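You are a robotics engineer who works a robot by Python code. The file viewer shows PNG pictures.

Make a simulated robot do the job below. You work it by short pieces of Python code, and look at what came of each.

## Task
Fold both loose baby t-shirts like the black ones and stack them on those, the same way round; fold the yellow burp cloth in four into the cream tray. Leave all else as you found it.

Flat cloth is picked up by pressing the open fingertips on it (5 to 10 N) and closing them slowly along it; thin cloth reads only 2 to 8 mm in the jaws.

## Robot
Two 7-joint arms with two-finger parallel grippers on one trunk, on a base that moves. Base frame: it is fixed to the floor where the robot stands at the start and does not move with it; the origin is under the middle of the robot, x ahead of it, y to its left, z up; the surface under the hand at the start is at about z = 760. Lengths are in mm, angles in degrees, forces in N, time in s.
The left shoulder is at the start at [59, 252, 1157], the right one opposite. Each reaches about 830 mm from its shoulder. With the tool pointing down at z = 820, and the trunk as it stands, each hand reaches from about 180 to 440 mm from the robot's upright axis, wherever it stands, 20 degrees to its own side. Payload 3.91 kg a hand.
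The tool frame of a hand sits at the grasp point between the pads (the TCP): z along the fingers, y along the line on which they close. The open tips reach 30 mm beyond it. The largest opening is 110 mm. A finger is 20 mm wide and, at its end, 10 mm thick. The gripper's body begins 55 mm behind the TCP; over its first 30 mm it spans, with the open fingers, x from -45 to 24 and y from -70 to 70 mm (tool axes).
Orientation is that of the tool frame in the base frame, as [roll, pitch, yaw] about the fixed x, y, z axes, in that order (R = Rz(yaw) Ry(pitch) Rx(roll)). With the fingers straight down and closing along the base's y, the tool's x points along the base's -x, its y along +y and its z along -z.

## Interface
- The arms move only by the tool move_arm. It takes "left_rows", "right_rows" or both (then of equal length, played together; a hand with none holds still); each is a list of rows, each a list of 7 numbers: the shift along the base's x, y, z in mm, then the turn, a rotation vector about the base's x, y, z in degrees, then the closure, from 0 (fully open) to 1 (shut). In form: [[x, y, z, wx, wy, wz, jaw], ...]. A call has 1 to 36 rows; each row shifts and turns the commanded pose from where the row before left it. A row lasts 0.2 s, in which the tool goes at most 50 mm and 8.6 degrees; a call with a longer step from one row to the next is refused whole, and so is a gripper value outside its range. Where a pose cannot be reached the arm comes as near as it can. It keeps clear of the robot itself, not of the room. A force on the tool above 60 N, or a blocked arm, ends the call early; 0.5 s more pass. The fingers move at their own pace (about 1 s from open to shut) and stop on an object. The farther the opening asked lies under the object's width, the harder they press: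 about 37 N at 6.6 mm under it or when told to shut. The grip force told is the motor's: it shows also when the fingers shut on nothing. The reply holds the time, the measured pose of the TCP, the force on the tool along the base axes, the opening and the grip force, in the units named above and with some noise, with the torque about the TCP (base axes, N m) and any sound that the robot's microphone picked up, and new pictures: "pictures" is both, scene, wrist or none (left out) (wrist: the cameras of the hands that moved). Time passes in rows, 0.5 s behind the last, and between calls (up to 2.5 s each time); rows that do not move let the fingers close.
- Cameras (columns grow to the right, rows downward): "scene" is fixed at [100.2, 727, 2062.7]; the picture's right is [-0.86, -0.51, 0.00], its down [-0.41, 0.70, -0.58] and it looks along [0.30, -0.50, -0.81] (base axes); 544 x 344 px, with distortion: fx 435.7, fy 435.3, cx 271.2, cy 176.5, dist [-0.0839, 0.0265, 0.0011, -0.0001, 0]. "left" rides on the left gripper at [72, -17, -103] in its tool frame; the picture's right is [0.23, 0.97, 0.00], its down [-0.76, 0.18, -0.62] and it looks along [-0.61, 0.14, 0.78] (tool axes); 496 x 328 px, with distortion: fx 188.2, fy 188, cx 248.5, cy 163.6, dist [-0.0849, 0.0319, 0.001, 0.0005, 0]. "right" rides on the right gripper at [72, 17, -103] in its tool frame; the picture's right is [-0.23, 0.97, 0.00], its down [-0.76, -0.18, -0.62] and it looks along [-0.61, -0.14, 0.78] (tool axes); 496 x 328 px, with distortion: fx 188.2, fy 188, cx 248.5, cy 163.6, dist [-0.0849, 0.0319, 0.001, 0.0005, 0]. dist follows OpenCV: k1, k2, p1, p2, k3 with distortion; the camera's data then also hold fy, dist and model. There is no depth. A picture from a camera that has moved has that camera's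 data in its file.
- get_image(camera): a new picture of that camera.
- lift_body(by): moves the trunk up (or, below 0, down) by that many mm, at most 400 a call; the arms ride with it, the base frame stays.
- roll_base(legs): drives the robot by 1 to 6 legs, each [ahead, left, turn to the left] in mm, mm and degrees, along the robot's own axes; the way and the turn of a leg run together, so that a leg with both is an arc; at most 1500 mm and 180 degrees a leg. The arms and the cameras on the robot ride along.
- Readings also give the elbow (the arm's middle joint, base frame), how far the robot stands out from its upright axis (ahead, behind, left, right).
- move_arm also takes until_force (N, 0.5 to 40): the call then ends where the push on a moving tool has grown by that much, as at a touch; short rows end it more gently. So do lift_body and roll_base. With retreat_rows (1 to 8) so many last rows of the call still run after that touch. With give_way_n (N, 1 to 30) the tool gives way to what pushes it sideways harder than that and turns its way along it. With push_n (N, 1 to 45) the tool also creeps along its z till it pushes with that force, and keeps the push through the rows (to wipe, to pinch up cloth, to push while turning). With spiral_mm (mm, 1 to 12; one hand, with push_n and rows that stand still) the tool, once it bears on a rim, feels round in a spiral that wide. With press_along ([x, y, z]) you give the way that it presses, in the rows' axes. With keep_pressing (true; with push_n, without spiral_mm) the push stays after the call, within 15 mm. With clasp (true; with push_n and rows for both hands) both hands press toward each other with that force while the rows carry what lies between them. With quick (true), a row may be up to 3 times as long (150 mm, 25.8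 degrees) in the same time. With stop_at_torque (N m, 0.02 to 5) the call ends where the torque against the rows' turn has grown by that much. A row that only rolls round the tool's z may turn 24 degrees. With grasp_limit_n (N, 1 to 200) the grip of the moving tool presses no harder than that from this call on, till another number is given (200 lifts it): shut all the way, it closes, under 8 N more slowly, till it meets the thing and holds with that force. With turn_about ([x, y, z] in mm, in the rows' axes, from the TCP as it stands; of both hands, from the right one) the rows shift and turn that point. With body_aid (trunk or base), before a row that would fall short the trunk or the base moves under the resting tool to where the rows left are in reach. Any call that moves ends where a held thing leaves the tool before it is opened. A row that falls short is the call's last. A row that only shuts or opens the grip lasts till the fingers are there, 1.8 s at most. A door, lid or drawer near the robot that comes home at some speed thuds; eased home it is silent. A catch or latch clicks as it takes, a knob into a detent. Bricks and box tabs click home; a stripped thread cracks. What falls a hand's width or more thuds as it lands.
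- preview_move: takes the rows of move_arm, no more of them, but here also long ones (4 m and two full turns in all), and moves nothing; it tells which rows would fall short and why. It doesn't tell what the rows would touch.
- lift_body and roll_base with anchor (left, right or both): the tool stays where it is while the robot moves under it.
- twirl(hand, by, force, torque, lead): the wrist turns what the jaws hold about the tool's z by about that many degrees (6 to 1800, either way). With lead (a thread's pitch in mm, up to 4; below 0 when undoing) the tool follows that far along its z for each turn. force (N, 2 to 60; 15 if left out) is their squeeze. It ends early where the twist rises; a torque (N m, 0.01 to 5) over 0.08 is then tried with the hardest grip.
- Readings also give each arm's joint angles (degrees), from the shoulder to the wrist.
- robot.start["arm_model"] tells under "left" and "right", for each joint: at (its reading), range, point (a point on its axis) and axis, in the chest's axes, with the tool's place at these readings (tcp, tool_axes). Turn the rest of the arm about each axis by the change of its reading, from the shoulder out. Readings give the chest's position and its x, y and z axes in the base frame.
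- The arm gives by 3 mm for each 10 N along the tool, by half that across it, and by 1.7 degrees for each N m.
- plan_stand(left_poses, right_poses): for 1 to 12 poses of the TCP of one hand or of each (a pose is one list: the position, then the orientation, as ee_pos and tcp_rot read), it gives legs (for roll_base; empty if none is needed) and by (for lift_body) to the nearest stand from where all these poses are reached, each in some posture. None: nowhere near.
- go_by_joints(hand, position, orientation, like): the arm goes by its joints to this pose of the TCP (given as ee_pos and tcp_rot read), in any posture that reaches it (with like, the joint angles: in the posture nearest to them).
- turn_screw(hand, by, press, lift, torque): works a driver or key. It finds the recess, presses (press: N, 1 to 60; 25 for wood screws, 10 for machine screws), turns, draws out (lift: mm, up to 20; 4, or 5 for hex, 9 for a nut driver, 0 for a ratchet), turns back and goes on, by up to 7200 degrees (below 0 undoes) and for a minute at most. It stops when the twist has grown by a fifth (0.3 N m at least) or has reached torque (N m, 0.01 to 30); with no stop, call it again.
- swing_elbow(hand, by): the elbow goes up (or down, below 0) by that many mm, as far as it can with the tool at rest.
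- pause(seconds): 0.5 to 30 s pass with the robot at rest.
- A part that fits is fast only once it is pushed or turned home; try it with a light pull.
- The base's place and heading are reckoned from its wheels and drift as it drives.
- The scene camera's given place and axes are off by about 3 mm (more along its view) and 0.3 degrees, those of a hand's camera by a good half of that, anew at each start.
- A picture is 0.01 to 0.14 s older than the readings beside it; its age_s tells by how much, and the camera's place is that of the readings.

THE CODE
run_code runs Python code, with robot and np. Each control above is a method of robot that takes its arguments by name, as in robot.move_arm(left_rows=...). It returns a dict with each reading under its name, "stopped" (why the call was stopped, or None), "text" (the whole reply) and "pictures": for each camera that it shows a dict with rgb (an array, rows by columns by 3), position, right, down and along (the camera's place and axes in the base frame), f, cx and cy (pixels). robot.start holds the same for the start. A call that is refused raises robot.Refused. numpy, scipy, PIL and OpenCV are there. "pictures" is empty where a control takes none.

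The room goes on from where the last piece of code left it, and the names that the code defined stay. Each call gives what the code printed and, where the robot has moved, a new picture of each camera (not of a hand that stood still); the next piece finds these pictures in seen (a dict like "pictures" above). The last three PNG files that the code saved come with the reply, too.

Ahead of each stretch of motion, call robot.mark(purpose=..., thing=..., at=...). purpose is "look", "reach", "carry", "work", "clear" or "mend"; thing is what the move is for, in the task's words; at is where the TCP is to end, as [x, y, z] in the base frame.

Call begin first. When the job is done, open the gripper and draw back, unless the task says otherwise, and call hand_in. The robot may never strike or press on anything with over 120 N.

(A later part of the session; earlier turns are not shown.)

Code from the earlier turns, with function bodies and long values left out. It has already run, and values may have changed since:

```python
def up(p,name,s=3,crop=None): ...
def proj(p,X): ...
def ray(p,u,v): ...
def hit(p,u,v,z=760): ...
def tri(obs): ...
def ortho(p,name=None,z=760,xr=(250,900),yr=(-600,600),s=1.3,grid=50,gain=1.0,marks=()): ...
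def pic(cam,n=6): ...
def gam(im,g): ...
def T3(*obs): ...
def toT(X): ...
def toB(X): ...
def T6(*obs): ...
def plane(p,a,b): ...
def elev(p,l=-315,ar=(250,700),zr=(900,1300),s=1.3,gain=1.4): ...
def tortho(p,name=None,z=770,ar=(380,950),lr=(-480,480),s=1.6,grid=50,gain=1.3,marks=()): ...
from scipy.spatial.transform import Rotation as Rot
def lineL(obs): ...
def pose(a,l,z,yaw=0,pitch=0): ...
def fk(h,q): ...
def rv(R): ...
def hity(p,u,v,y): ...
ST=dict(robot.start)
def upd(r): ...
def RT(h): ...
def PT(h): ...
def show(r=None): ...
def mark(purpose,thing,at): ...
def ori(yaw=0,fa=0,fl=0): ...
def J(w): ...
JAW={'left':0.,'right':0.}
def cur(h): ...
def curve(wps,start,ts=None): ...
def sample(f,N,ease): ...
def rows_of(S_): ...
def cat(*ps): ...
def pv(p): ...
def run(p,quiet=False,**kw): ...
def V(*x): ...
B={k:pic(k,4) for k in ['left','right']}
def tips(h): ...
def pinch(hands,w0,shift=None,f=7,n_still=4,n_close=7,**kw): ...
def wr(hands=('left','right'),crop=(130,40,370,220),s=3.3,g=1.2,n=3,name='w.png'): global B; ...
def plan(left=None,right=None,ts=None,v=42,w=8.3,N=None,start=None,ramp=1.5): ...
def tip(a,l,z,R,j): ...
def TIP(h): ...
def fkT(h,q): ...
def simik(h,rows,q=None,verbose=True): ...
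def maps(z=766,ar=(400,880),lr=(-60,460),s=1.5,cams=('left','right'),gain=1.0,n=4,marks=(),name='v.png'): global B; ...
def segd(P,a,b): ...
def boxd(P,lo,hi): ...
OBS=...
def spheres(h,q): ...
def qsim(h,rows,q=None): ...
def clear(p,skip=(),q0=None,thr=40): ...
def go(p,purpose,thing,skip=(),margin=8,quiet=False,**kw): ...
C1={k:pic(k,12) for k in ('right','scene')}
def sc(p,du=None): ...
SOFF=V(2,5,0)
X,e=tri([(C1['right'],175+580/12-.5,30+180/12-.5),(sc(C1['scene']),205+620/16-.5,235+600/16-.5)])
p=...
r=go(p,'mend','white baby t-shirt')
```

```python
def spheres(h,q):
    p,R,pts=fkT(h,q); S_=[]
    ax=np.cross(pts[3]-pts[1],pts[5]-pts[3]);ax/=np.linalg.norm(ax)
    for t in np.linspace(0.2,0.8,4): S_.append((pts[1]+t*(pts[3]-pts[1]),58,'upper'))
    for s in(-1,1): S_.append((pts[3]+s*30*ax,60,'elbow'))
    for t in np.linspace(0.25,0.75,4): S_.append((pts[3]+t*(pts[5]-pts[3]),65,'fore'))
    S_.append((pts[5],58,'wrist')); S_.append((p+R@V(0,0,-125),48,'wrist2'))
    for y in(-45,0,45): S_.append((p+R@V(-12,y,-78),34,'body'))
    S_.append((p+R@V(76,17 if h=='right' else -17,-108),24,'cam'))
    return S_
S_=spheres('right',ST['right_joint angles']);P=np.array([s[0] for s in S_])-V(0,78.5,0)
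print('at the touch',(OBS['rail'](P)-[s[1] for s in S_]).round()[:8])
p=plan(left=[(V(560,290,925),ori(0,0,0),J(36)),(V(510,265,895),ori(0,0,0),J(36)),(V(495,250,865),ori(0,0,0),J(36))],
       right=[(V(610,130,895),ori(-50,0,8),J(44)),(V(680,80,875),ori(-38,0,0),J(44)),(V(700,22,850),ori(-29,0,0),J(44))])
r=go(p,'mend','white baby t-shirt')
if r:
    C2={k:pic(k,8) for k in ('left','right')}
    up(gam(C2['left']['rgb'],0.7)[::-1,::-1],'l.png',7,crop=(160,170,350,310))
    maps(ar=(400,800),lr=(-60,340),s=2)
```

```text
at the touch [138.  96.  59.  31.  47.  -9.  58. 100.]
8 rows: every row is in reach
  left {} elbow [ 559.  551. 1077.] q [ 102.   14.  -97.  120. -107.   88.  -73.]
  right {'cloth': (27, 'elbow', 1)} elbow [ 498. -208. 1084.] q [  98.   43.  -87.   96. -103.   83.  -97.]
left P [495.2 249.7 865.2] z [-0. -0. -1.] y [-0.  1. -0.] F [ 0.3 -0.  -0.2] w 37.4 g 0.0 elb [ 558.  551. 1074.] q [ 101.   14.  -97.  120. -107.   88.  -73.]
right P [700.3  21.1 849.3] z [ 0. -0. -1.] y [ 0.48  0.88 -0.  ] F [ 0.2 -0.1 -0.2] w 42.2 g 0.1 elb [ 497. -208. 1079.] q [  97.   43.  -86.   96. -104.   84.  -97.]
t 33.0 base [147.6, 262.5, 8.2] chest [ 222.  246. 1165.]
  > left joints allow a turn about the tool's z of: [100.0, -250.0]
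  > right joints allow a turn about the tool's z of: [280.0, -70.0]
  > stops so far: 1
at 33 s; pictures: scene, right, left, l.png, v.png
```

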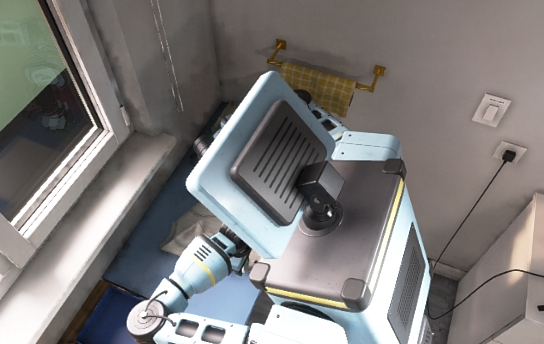

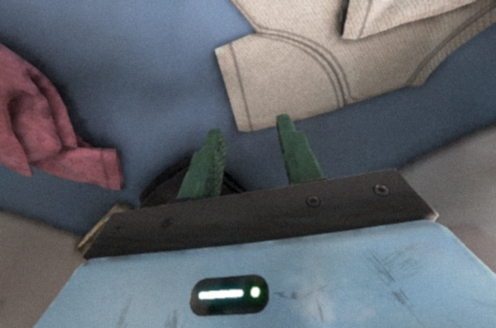

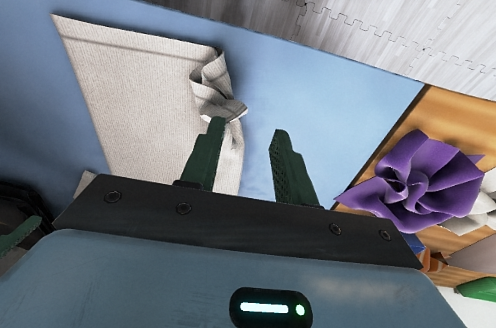

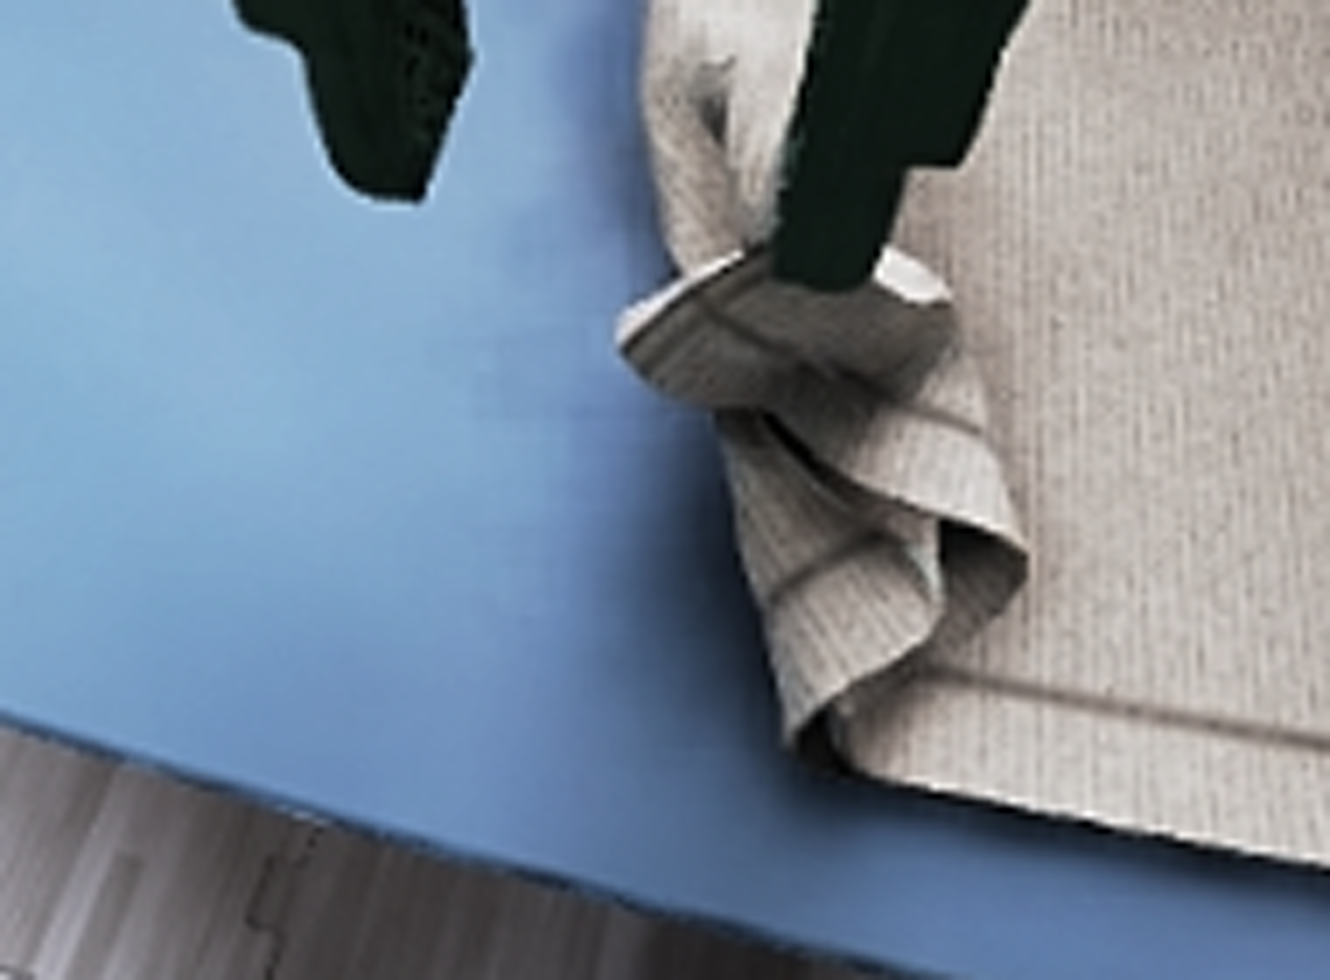

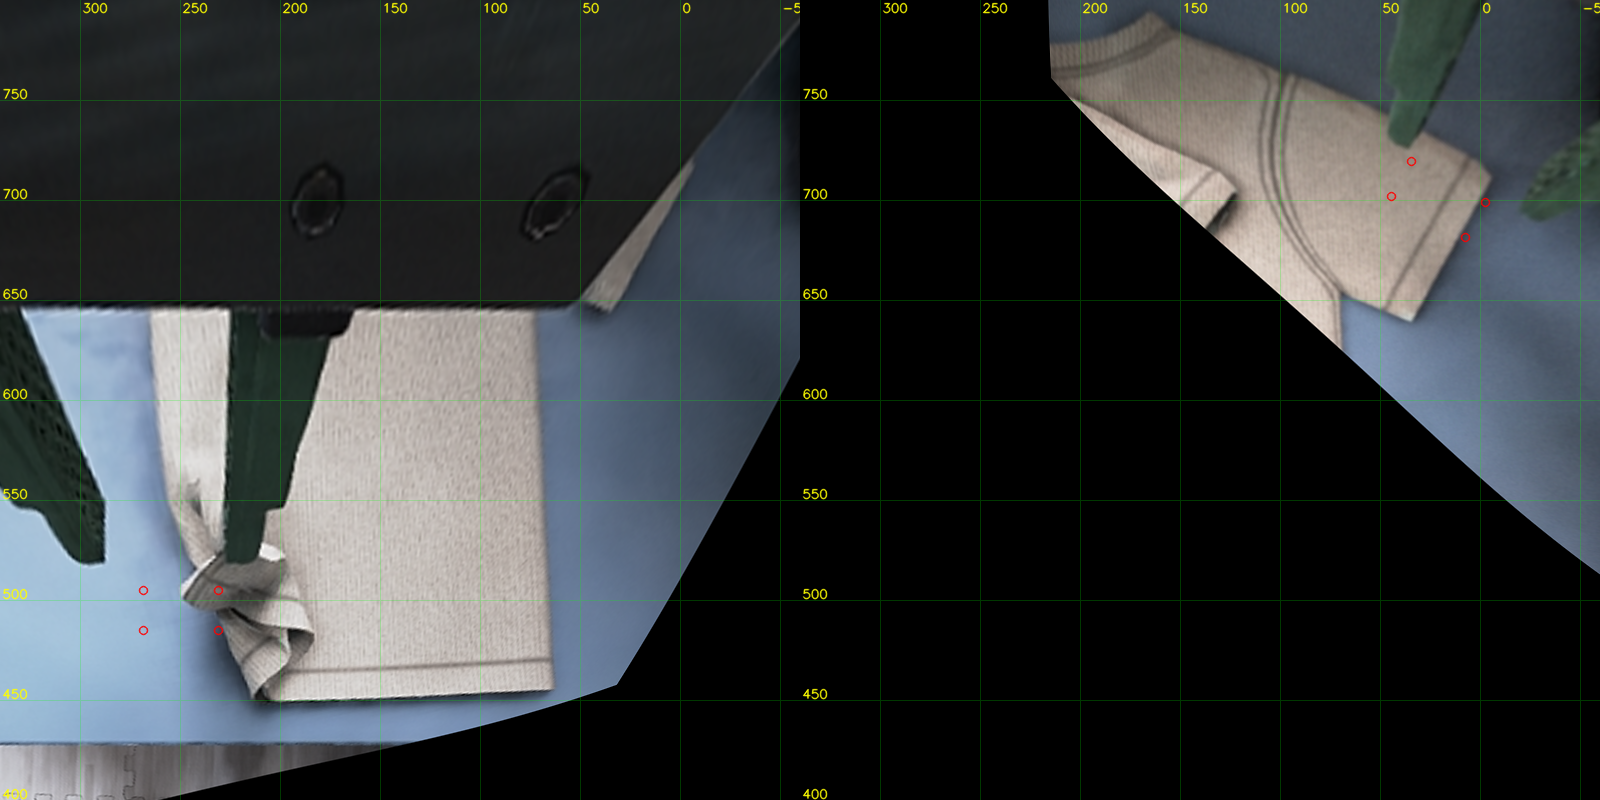

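```python
def unflip(u,v,s,x0,y0): return (495-(x0+(u+.5)/s-.5),327-(y0+(v+.5)/s-.5))
Lc=C2['left']
for nm,l_,r_ in [('tip',(618,340),(565,180)),('crest',(925,295),(690,750)),('seam top',(765,245),(630,375)),('back hem',(1028,560),(362,803)),('fold',(790,745),(155,480))]:
    X,e=tri([(Lc,*unflip(*l_,7,160,170)),(C1['right'],175+r_[0]/12-.5,30+r_[1]/12-.5)]);print(nm,toT(X).round(),e, 'left ray at that z',toT(hit(Lc,*unflip(*l_,7,160,170),X[2])).round())
print(toT(hit(Lc,*unflip(618,340,7,160,170),803)))
```

```text
tip [488. 245. 802.] [1.0, 1.0] left ray at that z [488. 246. 802.]
crest [509. 202. 787.] [3.4, 3.4] left ray at that z [511. 205. 787.]
seam top [498. 228. 817.] [1.8, 1.8] left ray at that z [499. 230. 817.]
back hem [476. 187. 786.] [0.6, 0.6] left ray at that z [477. 188. 786.]
fold [449. 214. 778.] [0.3, 0.3] left ray at that z [449. 215. 778.]
[487.93661803 246.23086552 803.        ]
at 33 s; pictures: none, as the robot has not moved
```

```python
Rg=ori(-70,15,-42)
g=V(491,236,796); d=Rg[:,2]
p=plan(left=[tip(485,262,832,ori(-45,10,-28),J(30)),tip(*(g-22*d),Rg,J(28)),tip(*g,Rg,J(28))])
r=go(p,'mend','white baby t-shirt',margin=0)
if r: wr(hands=('left',),s=5)
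```

```text
12 rows: every row is in reach
  left {} elbow [ 499.  671. 1039.] q [  93.   35. -115.  133. -165.   45. -125.]
left P [484.5 255.3 818.2] z [ 0.24 -0.66 -0.71] y [ 0.94  0.34 -0.  ] F [ 0.1  0.2 -0.4] w 28.1 g 0.2 elb [ 482.  680. 1017.] q [  87.   37. -109.  134. -162.   46. -133.]
right P [700.3  21.3 850.5] z [ 0. -0. -1.] y [ 0.48  0.87 -0.  ] F [-0.2  0.1 -0.2] w 42.2 g 0.1 elb [ 499. -208. 1083.] q [  98.   43.  -87.   96. -103.   83.  -97.]
t 35.8 base [147.6, 262.5, 8.2] chest [ 223.  246. 1165.]
  > left joints allow a turn about the tool's z of: [40.0, -300.0]
  > stops so far: 1
at 36 s; pictures: scene, left, w.png
```

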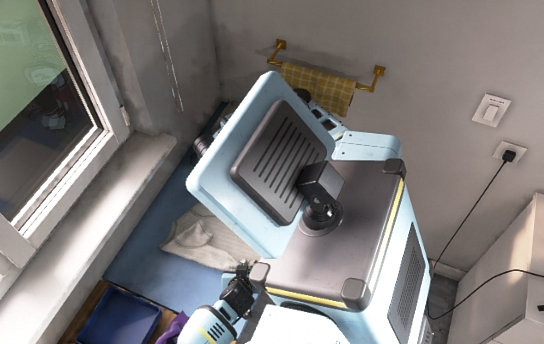

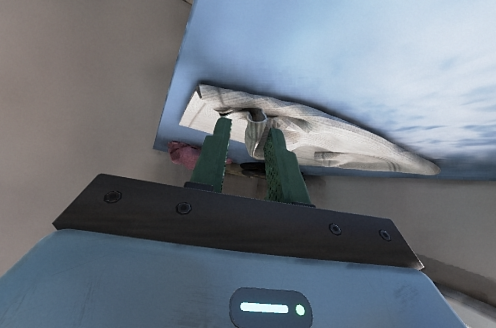

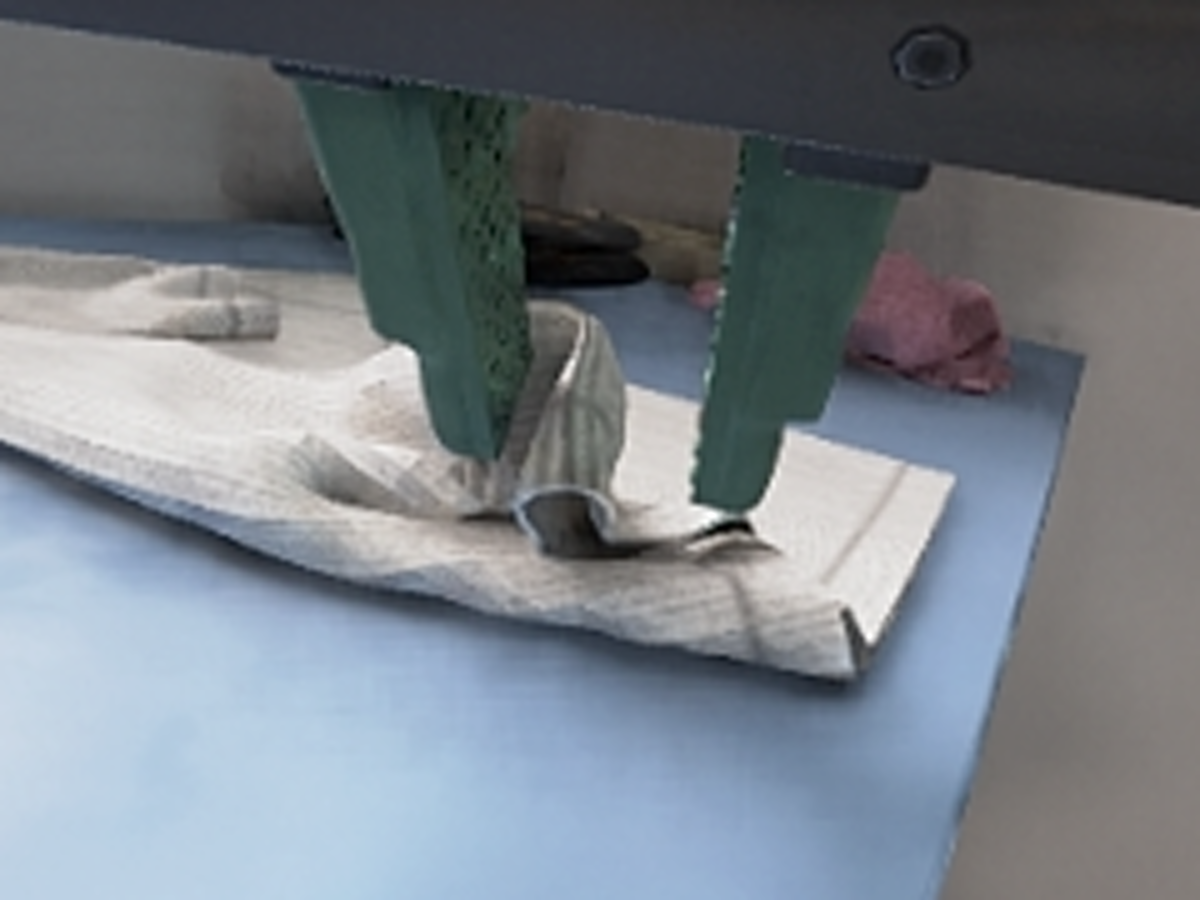

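```python
def grip(hands,w,n=1):
    return {h+'_rows':[[0,0,0,0,0,0,JAW[h]+(J(w)-JAW[h])*(i+1)/n] for i in range(n)] for h in hands}
mark('mend','white baby t-shirt',PT('left'))
r=run(grip(['left'],0,2))
if ST['left_grip_width']>1.2:
    p=plan(left=[tip(487,262,812,ori(-55,10,-38),1),tip(478,298,802,ori(-28,3,-32),1)],v=22)
    r=go(p,'mend','white baby t-shirt',margin=0)
    wr(hands=('left',),s=4,crop=(90,0,410,240),g=0.8)
    up(gam(pic('scene',6)['rgb'],0.8),'s.png',9,crop=(150,200,280,310))
```

```text
left P [484.  255.9 817.8] z [ 0.24 -0.66 -0.71] y [ 0.94  0.34 -0.  ] F [ 0.1  0.1 -0.2] w 1.9 g 37.5 elb [ 482.  680. 1018.] q [  87.   38. -109.  134. -162.   46. -133.]
right P [699.9  21.5 849.7] z [ 0. -0. -1.] y [ 0.48  0.87 -0.  ] F [ 0.1 -0.   0. ] w 42.2 g 0.2 elb [ 499. -208. 1083.] q [  98.   43.  -87.   96. -103.   83.  -97.]
t 36.9 base [147.6, 262.5, 8.2] chest [ 222.  246. 1165.]
  > left joints allow a turn about the tool's z of: [40.0, -300.0]
  > stops so far: 1
7 rows: every row is in reach
  left {} elbow [ 464.  718. 1045.] q [  90.   46. -102.  136. -130.   51. -111.]
left P [476.9 313.6 827. ] z [ 0.05 -0.53 -0.85] y [ 0.48  0.76 -0.44] F [0.1 0.2 0. ] w 1.9 g 36.8 elb [ 463.  718. 1042.] q [  89.   46. -102.  136. -130.   52. -112.]
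right P [700.1  21.3 849.6] z [ 0. -0. -1.] y [ 0.48  0.87 -0.  ] F [ 0.1 -0.1  0.1] w 42.2 g 0.1 elb [ 498. -208. 1083.] q [  98.   43.  -87.   96. -103.   83.  -97.]
t 38.9 base [147.6, 262.5, 8.2] chest [ 223.  246. 1165.]
  > left joints allow a turn about the tool's z of: [110.0, -350.0]
  > stops so far: 1
at 39 s; pictures: scene, left, w.png, s.png
```

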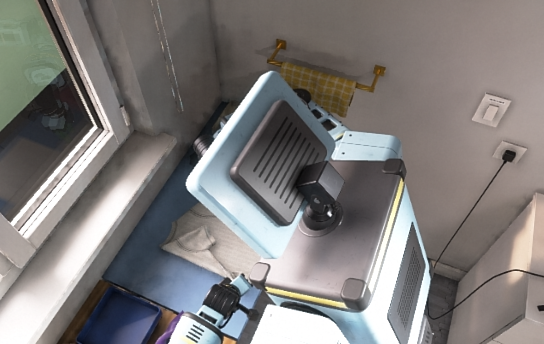

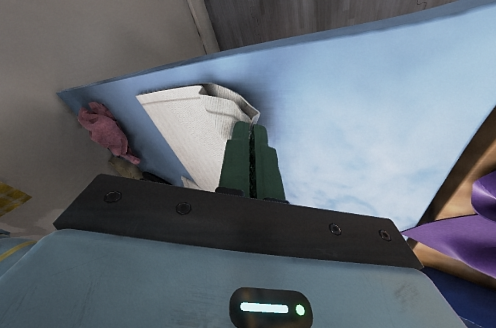

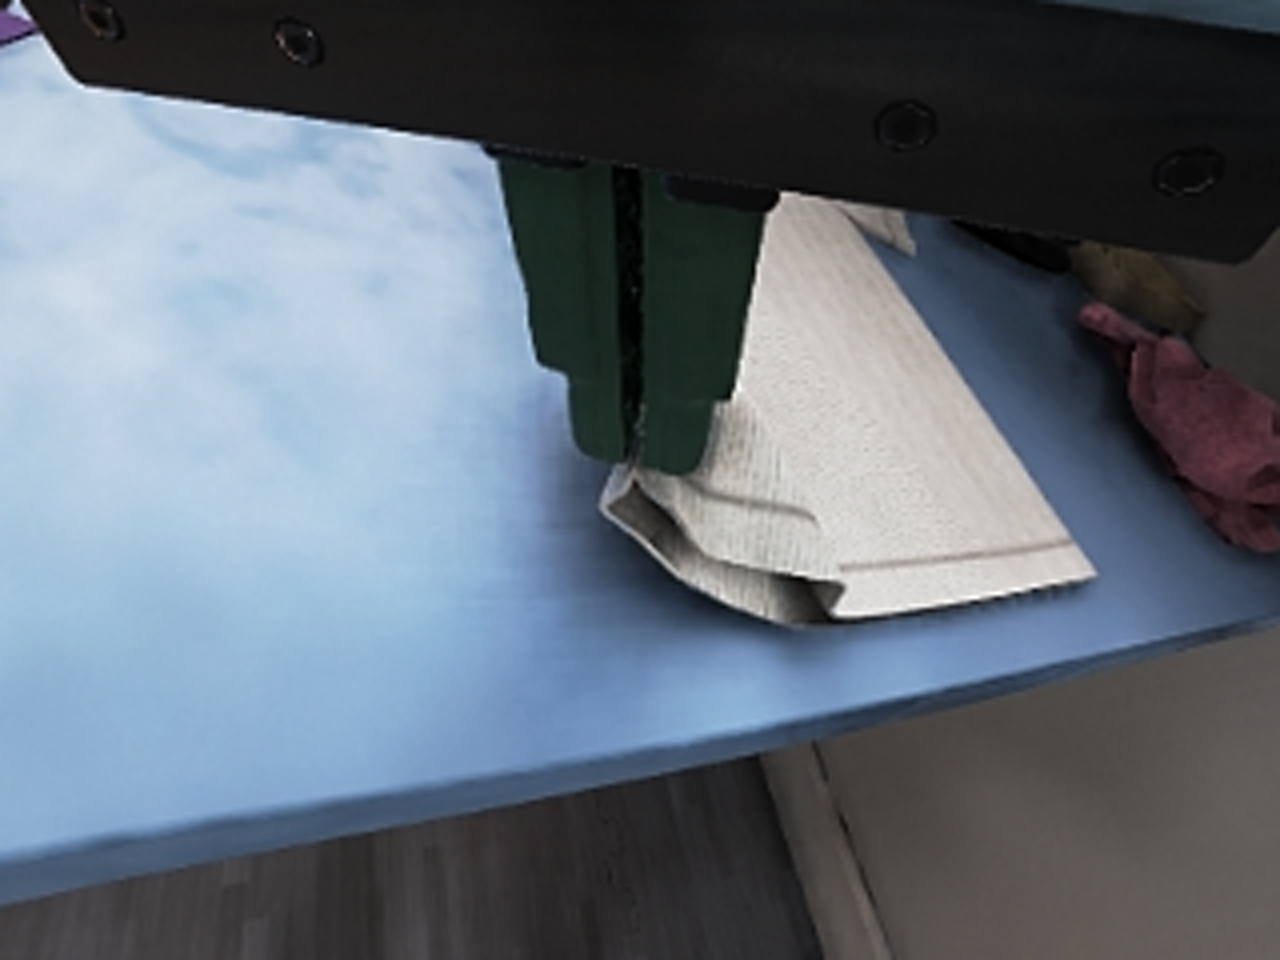

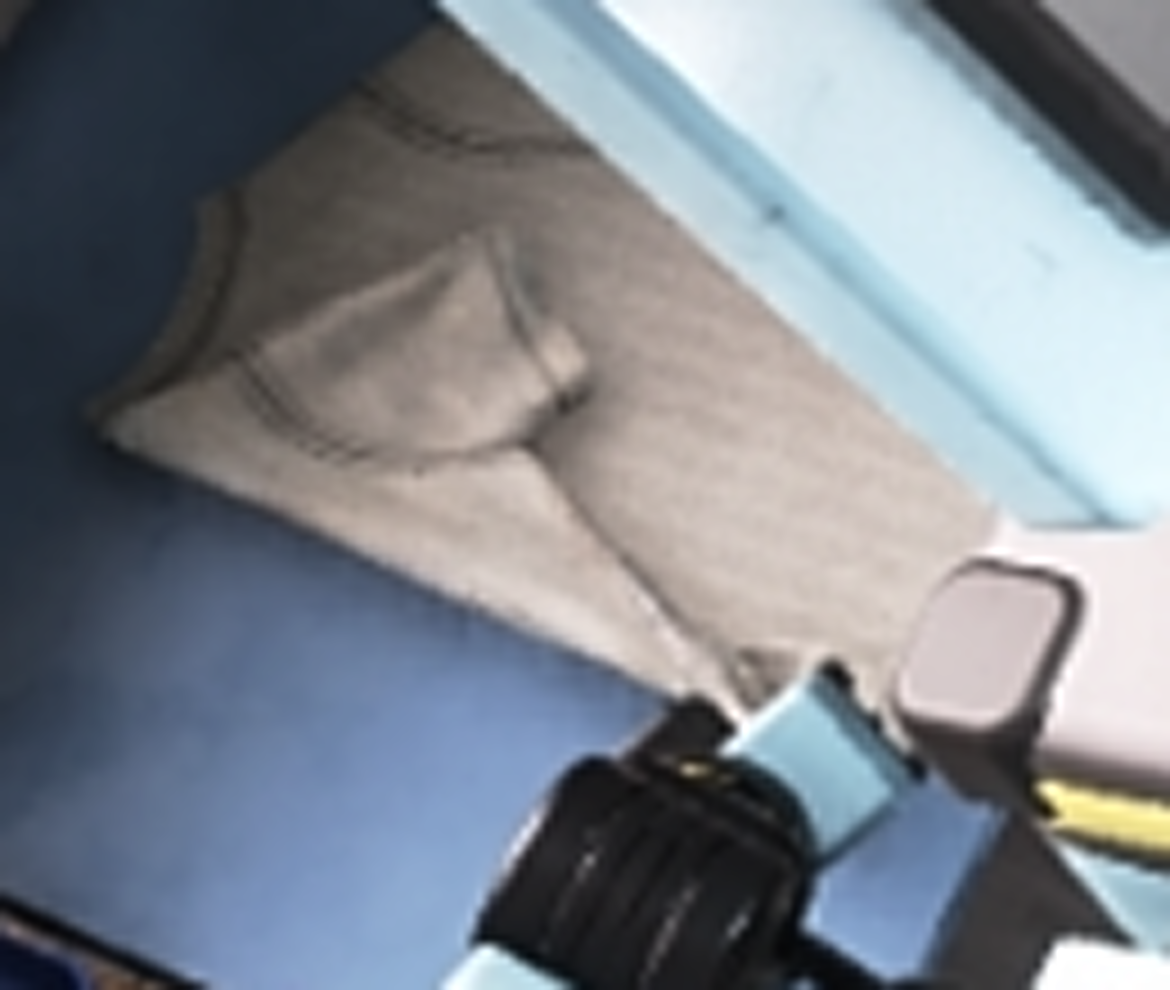

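```python
p=plan(left=[tip(472,313,795,ori(-22,2,-32),1),tip(464,292,815,ori(-15,0,-18),1),tip(458,258,826,ori(-12,0,-3),1),tip(456,224,808,ori(-12,0,12),1),tip(458,207,782,ori(-12,0,24),1)],v=22)
r=go(p,'mend','white baby t-shirt',margin=0)
if r:
    wr(hands=('left',),s=4,crop=(90,0,410,240),g=0.8)
    maps(ar=(400,800),lr=(-60,340),s=2,cams=('left','scene'))
```

```text
11 rows: every row is in reach
  left {} elbow [ 539.  410. 1040.] q [  95.  -11. -105.   96. -102.  104.  -81.]
left P [457.5 195.6 809.4] z [ 0.    0.4  -0.92] y [0.2  0.9  0.39] F [ 0.4  0.4 -0.1] w 1.9 g 37.2 elb [ 544.  406. 1058.] q [  98.  -12. -108.   97.  -99.  100.  -80.]
right P [699.9  21.7 849.6] z [ 0. -0. -1.] y [ 0.48  0.87 -0.  ] F [-0.1 -0.4  0.1] w 42.2 g 0.0 elb [ 498. -208. 1083.] q [  98.   43.  -87.   96. -103.   83.  -97.]
t 41.7 base [147.6, 262.5, 8.2] chest [ 222.  246. 1165.]
  > left joints allow a turn about the tool's z of: [90.0, -250.0]
  > stops so far: 1
at 42 s; pictures: scene, left, w.png, v.png
```

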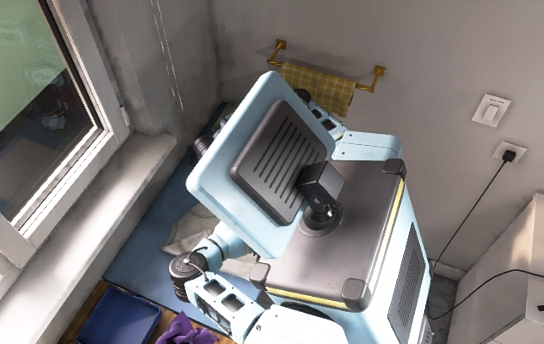

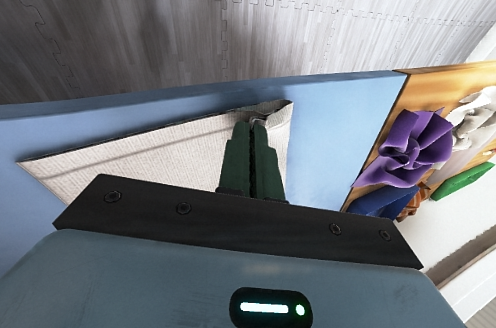

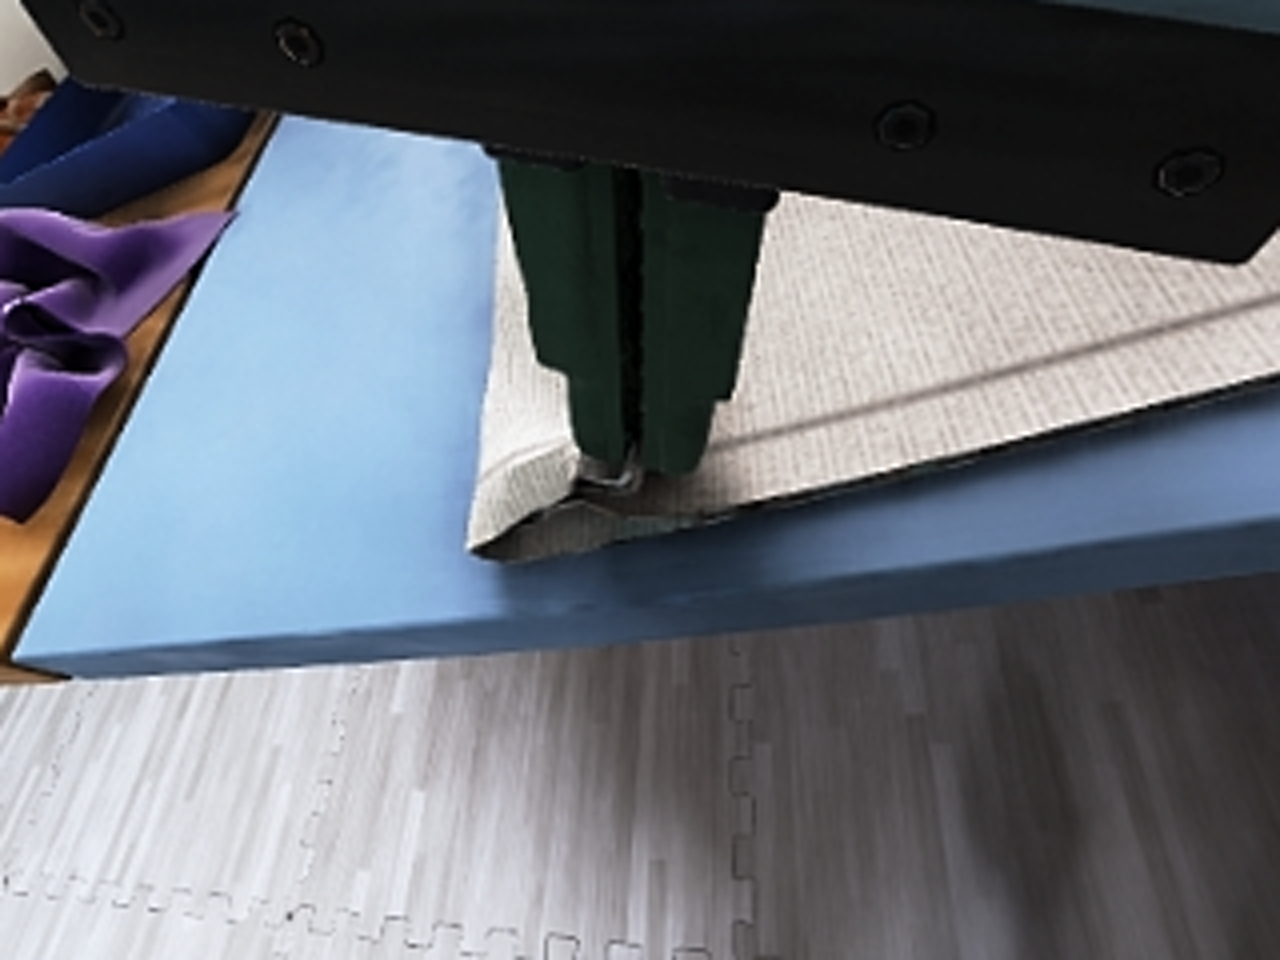

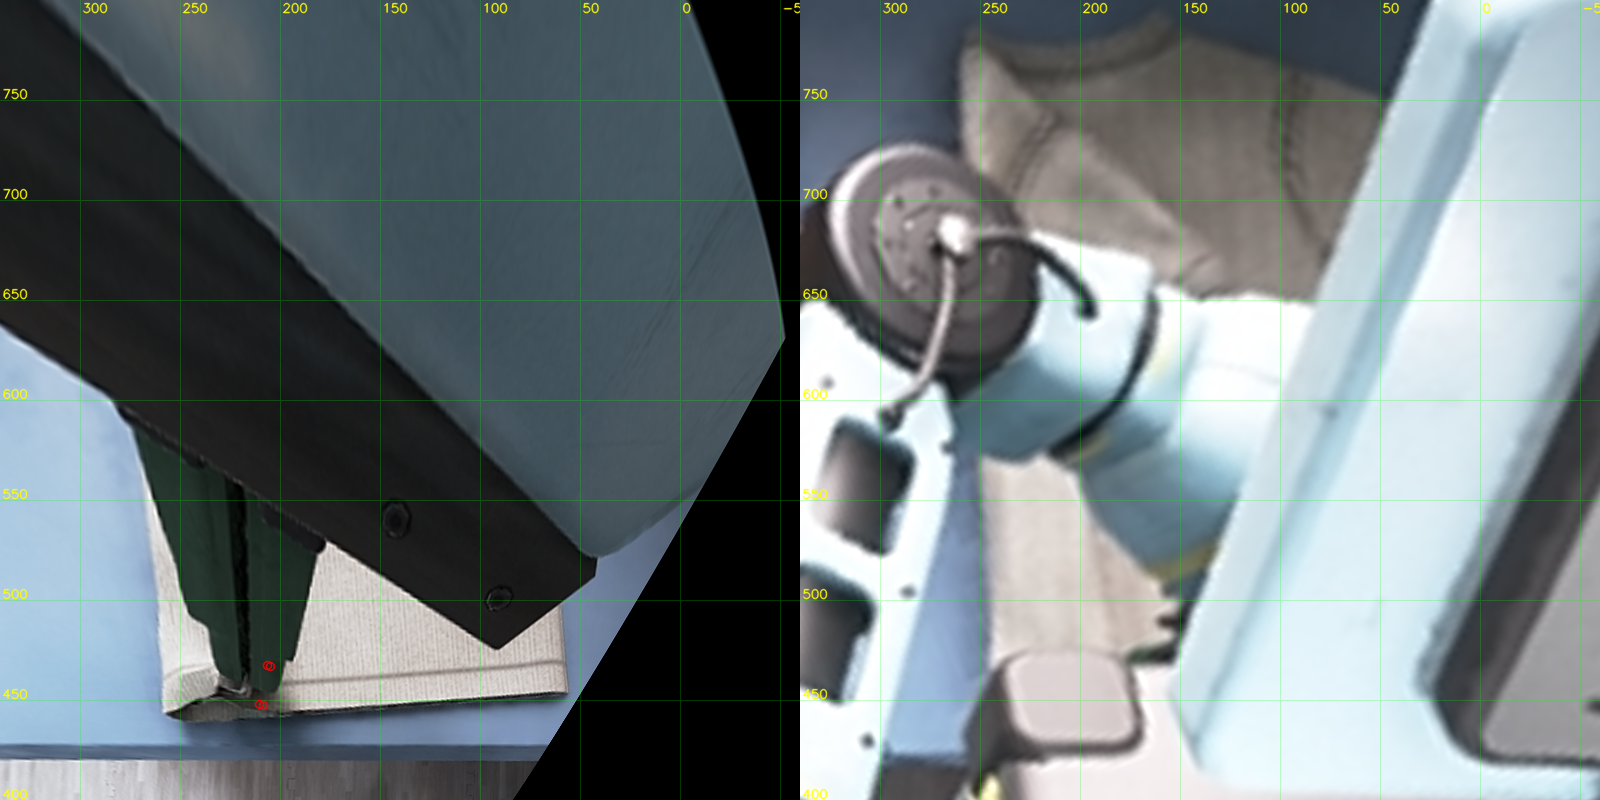

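```python
pa=plan(left=[tip(457,203,781,ori(-12,0,24),J(20))],N=2)
e={'left':tip(457,203,781,ori(-12,0,24),J(20))}
pb=plan(left=[tip(456,180,800,ori(-20,0,18),J(28)),tip(460,120,825,ori(-50,0,6),J(44)),tip(462,80,810,ori(-75,0,0),J(44))],start=e)
r=go(cat(pa,pb),'reach','white baby t-shirt',margin=0)
if r: maps(ar=(400,800),lr=(-60,340),s=2,z=763)
```

```text
12 rows: every row is in reach
  left {} elbow [ 539.  375. 1077.] q [ 101.  -17. -102.   91. -104.   83. -145.]
left P [461.8  79.8 840.4] z [ 0.    0.01 -1.  ] y [0.97 0.26 0.01] F [ 0.4  0.  -0.1] w 44.0 g 0.0 elb [ 538.  373. 1079.] q [ 101.  -17. -102.   91. -103.   83. -145.]
right P [700.   21.5 849.7] z [ 0. -0. -1.] y [ 0.48  0.87 -0.  ] F [-0.1 -0.4  0.1] w 42.2 g 0.1 elb [ 498. -208. 1083.] q [  98.   43.  -87.   96. -103.   83.  -97.]
t 44.5 base [147.6, 262.5, 8.2] chest [ 222.  246. 1165.]
  > left joints allow a turn about the tool's z of: [20.0, -250.0]
  > stops so far: 1
at 44 s; pictures: scene, left, v.png
```

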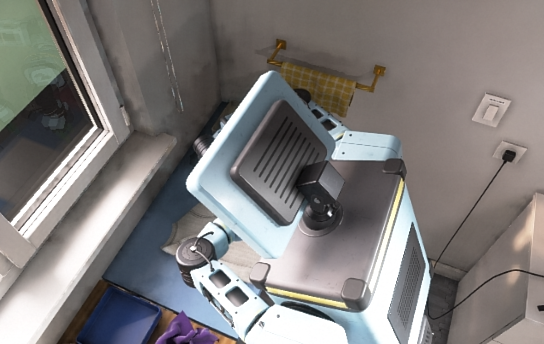

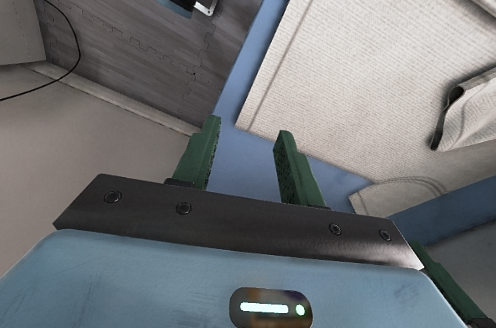

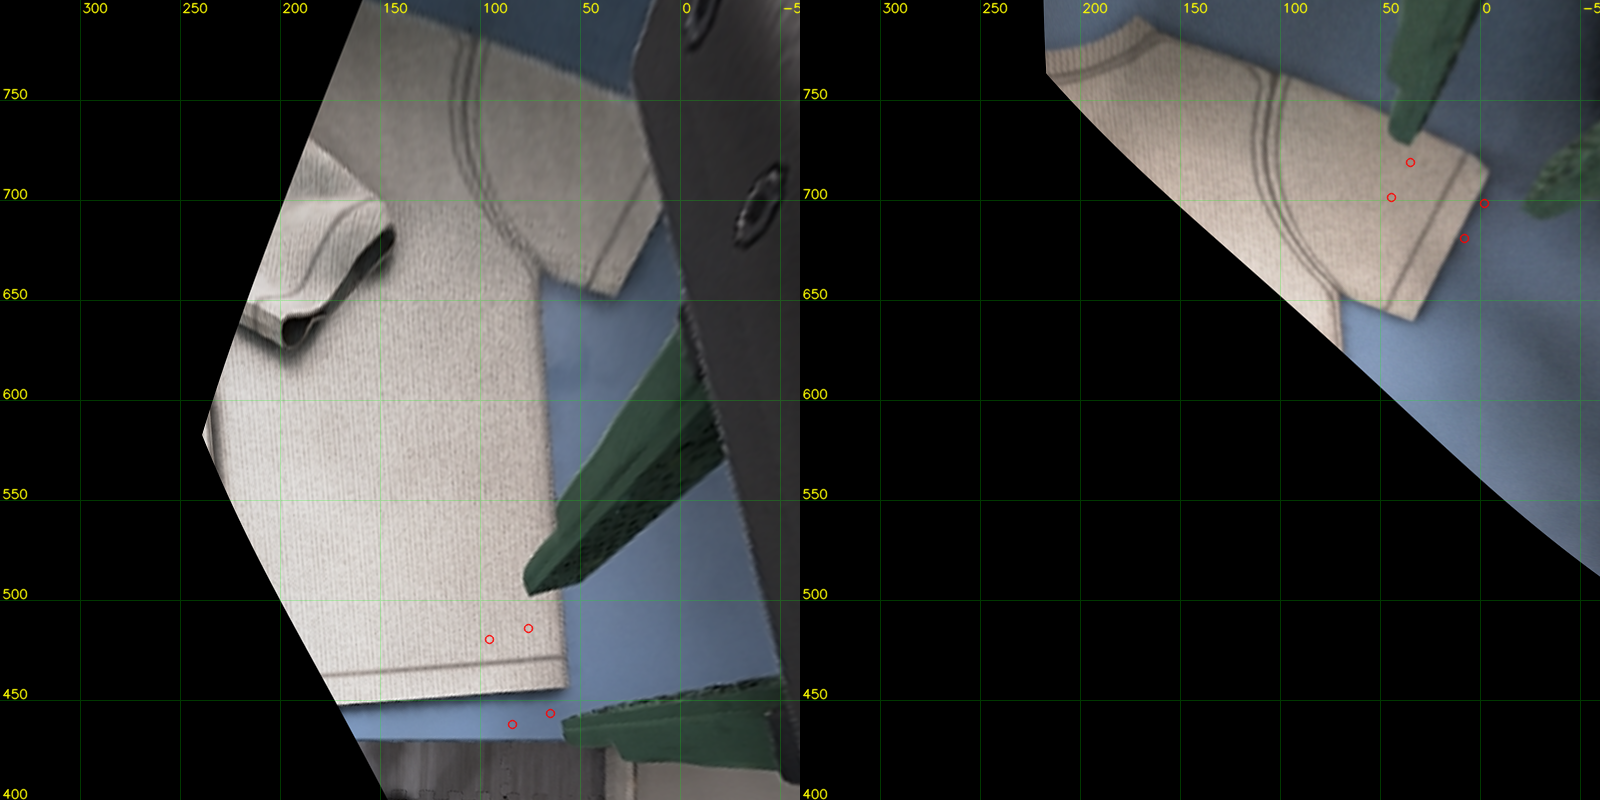

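```python
mL=V(0.97,0.26,0); mR=V(0.47,0.88,0)
p=plan(left=[(V(465,79,799),ori(-75),J(44))],right=[(V(700,15,799),ori(-28),J(44))],v=25)
r=go(p,'reach','white baby t-shirt',margin=0,quiet=True)
r=pinch(['left','right'],44,shift={'left':13*mL,'right':13*mR},n_still=3)
wr()
```

```text
4 rows: every row is in reach
  left {} elbow [ 532.  372. 1057.] q [  97.  -18. -106.   87. -106.   79. -147.]
  right {'cloth': (36, 'elbow', 1)} elbow [ 495. -204. 1062.] q [  94.   42.  -89.   92. -106.   78. -100.]
left P [475.7  81.7 790.3] z [-0.   -0.01 -1.  ] y [ 0.97  0.26 -0.  ] F [-1.3 -0.3  6.7] w 2.6 g 36.7 elb [ 533.  378. 1054.] q [  97.  -17. -107.   86. -107.   77. -149.]
right P [705.6  26.5 787.4] z [ 0.    0.01 -1.  ] y [0.47 0.88 0.01] F [-0.9 -1.6  6.2] w 6.3 g 4.3 elb [ 500. -192. 1054.] q [  93.   39.  -89.   89. -107.   77. -100.]
t 48.2 base [147.6, 262.5, 8.2] chest [ 222.  246. 1165.]
  > left joints allow a turn about the tool's z of: [20.0, -260.0]
  > right joints allow a turn about the tool's z of: [300.0, -70.0]
  > stops so far: 1
at 48 s; pictures: scene, right, left, w.png
```

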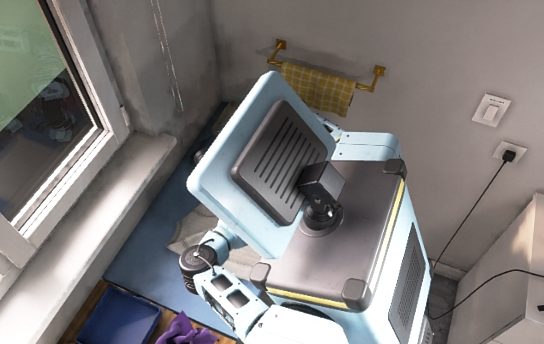

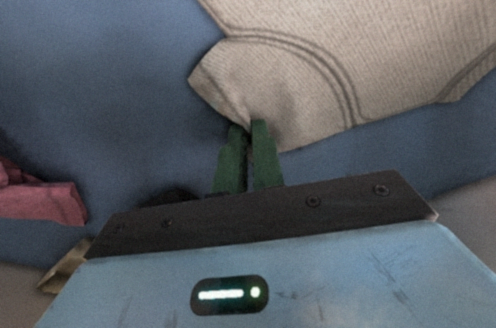

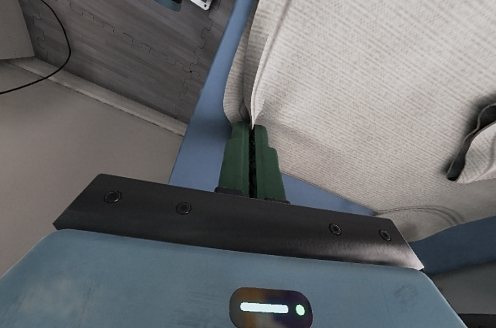

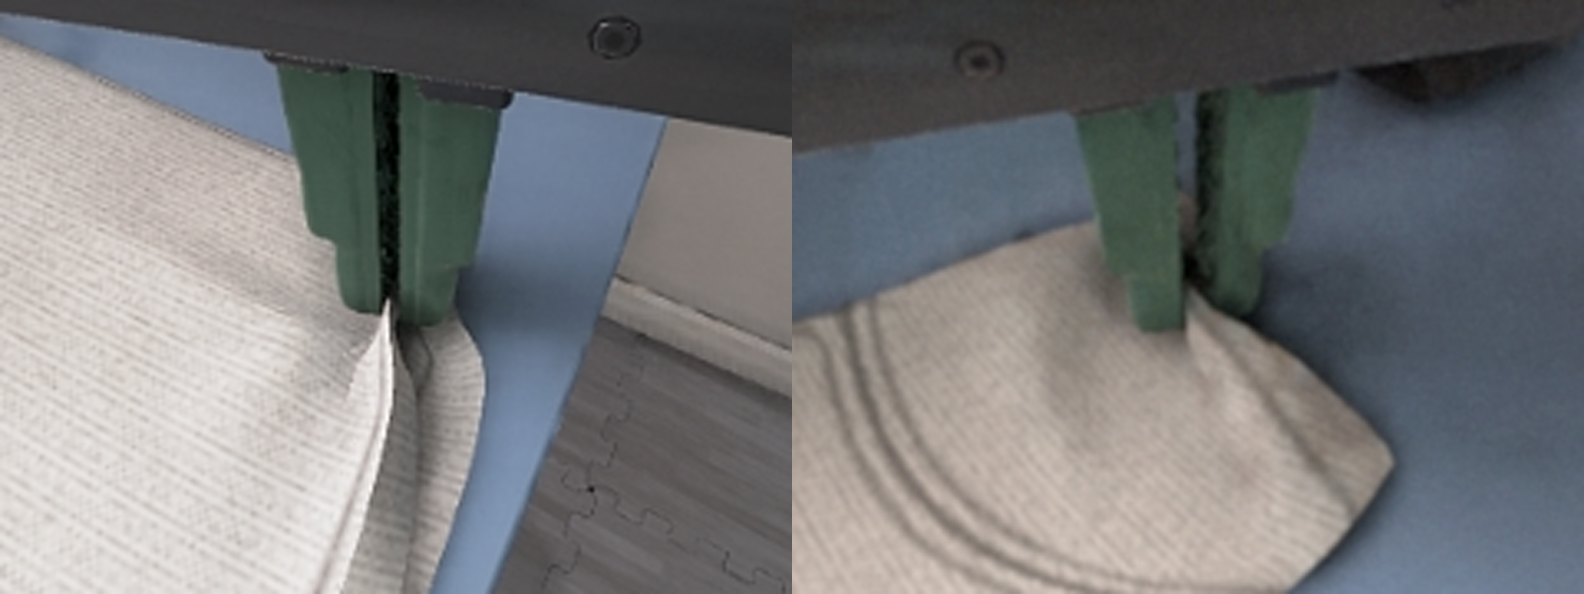

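```python
p=plan(left=[tip(474,88,786,ori(-45,0,-2),1),tip(472,110,800,ori(0,0,-6),1),tip(470,132,795,ori(40,0,-8),1),tip(468,146,780,ori(72,5,-8),1)],
       right=[tip(706,45,815,ori(-20,2,-5),1),tip(704,115,855,ori(-6,5,-13),1),tip(700,190,830,ori(8,8,-21),1),tip(697,224,783,ori(18,12,-28),1)],v=26)
r=go(p,'work','white baby t-shirt',margin=0)
if r: wr(crop=(90,0,410,240),s=2.5,g=0.9)
```

```text
19 rows: every row is in reach
  left {} elbow [512. 477. 968.] q [  80.    1.  -93.  110. -131.   92.   -2.]
  right {} elbow [ 560.   49. 1071.] q [ 101.   -4. -105.   70. -116.   97. -119.]
left P [467.3 151.  807.4] z [ 0.09 -0.14 -0.99] y [-0.95  0.3  -0.13] F [0.4 0.1 0.3] w 2.6 g 36.3 elb [511. 479. 965.] q [  80.    1.  -92.  110. -131.   92.   -2.]
right P [691.1 237.8 805.8] z [ 0.2  -0.47 -0.86] y [-0.26  0.82 -0.51] F [-0.6 -0.5 -0.1] w 3.3 g 36.5 elb [ 560.   49. 1070.] q [ 101.   -4. -106.   69. -116.   97. -119.]
t 52.5 base [147.6, 262.5, 8.2] chest [ 222.  246. 1166.]
  > left joints allow a turn about the tool's z of: [190.0, -200.0]
  > right joints allow a turn about the tool's z of: [240.0, -50.0]
  > stops so far: 1
at 52 s; pictures: scene, right, left, w.png
```

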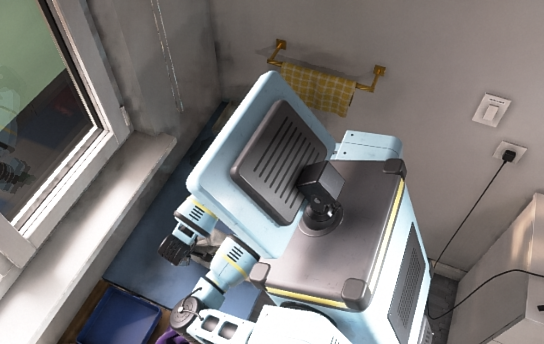

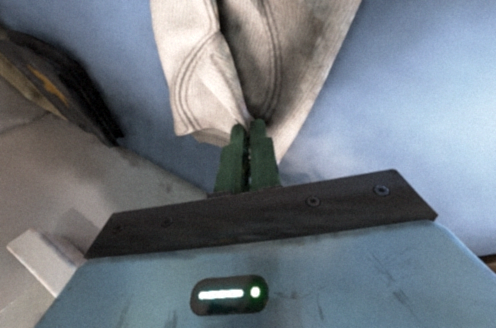

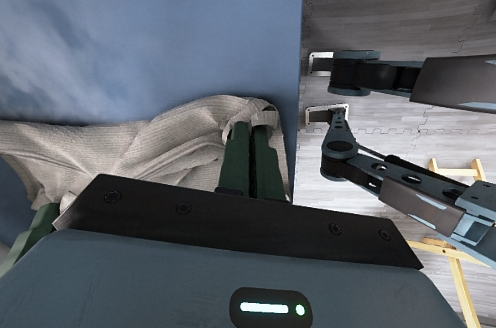

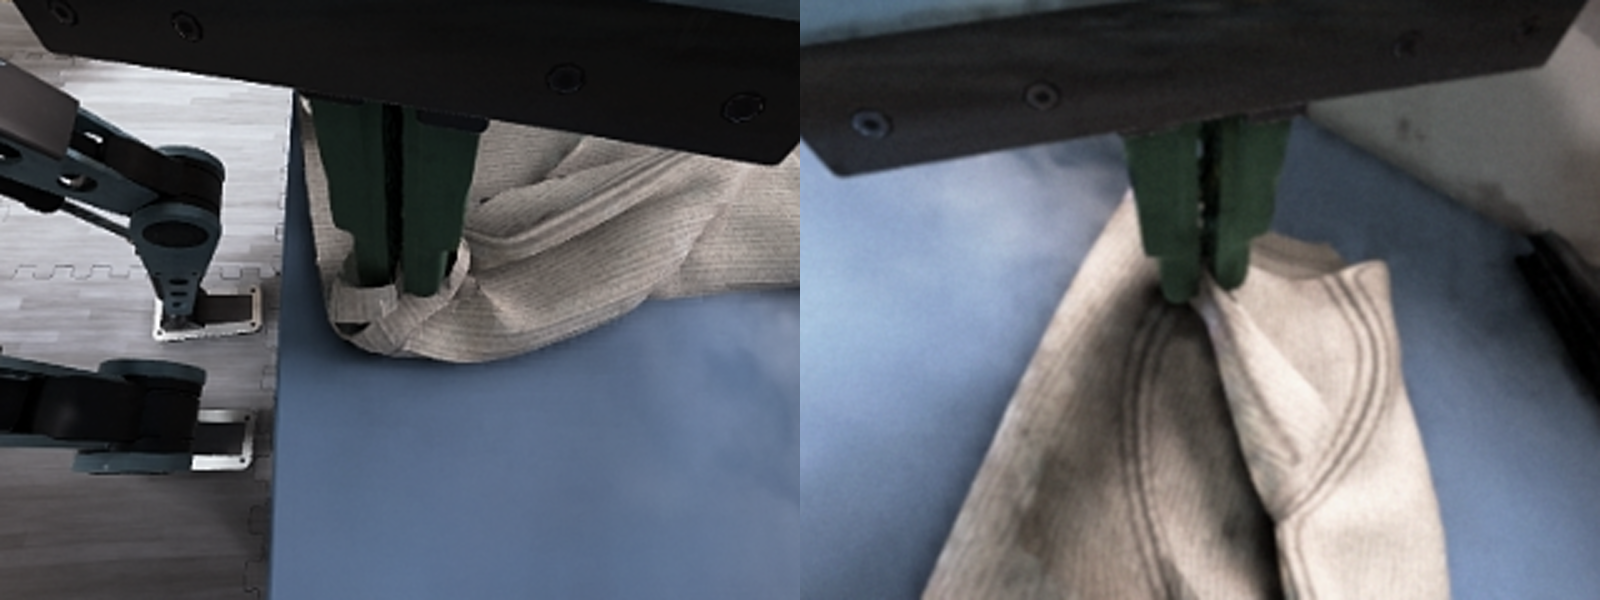

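```python
maps(ar=(400,820),lr=(40,320),s=1.9,z=770,cams=('left','right','scene'),gain=1.3,n=6)
up(gam(B['left']['rgb'],1.3)[::-1,::-1],'l.png',5,crop=(180,130,496,270))
```

```text
at 52 s; pictures: v.png, l.png
```

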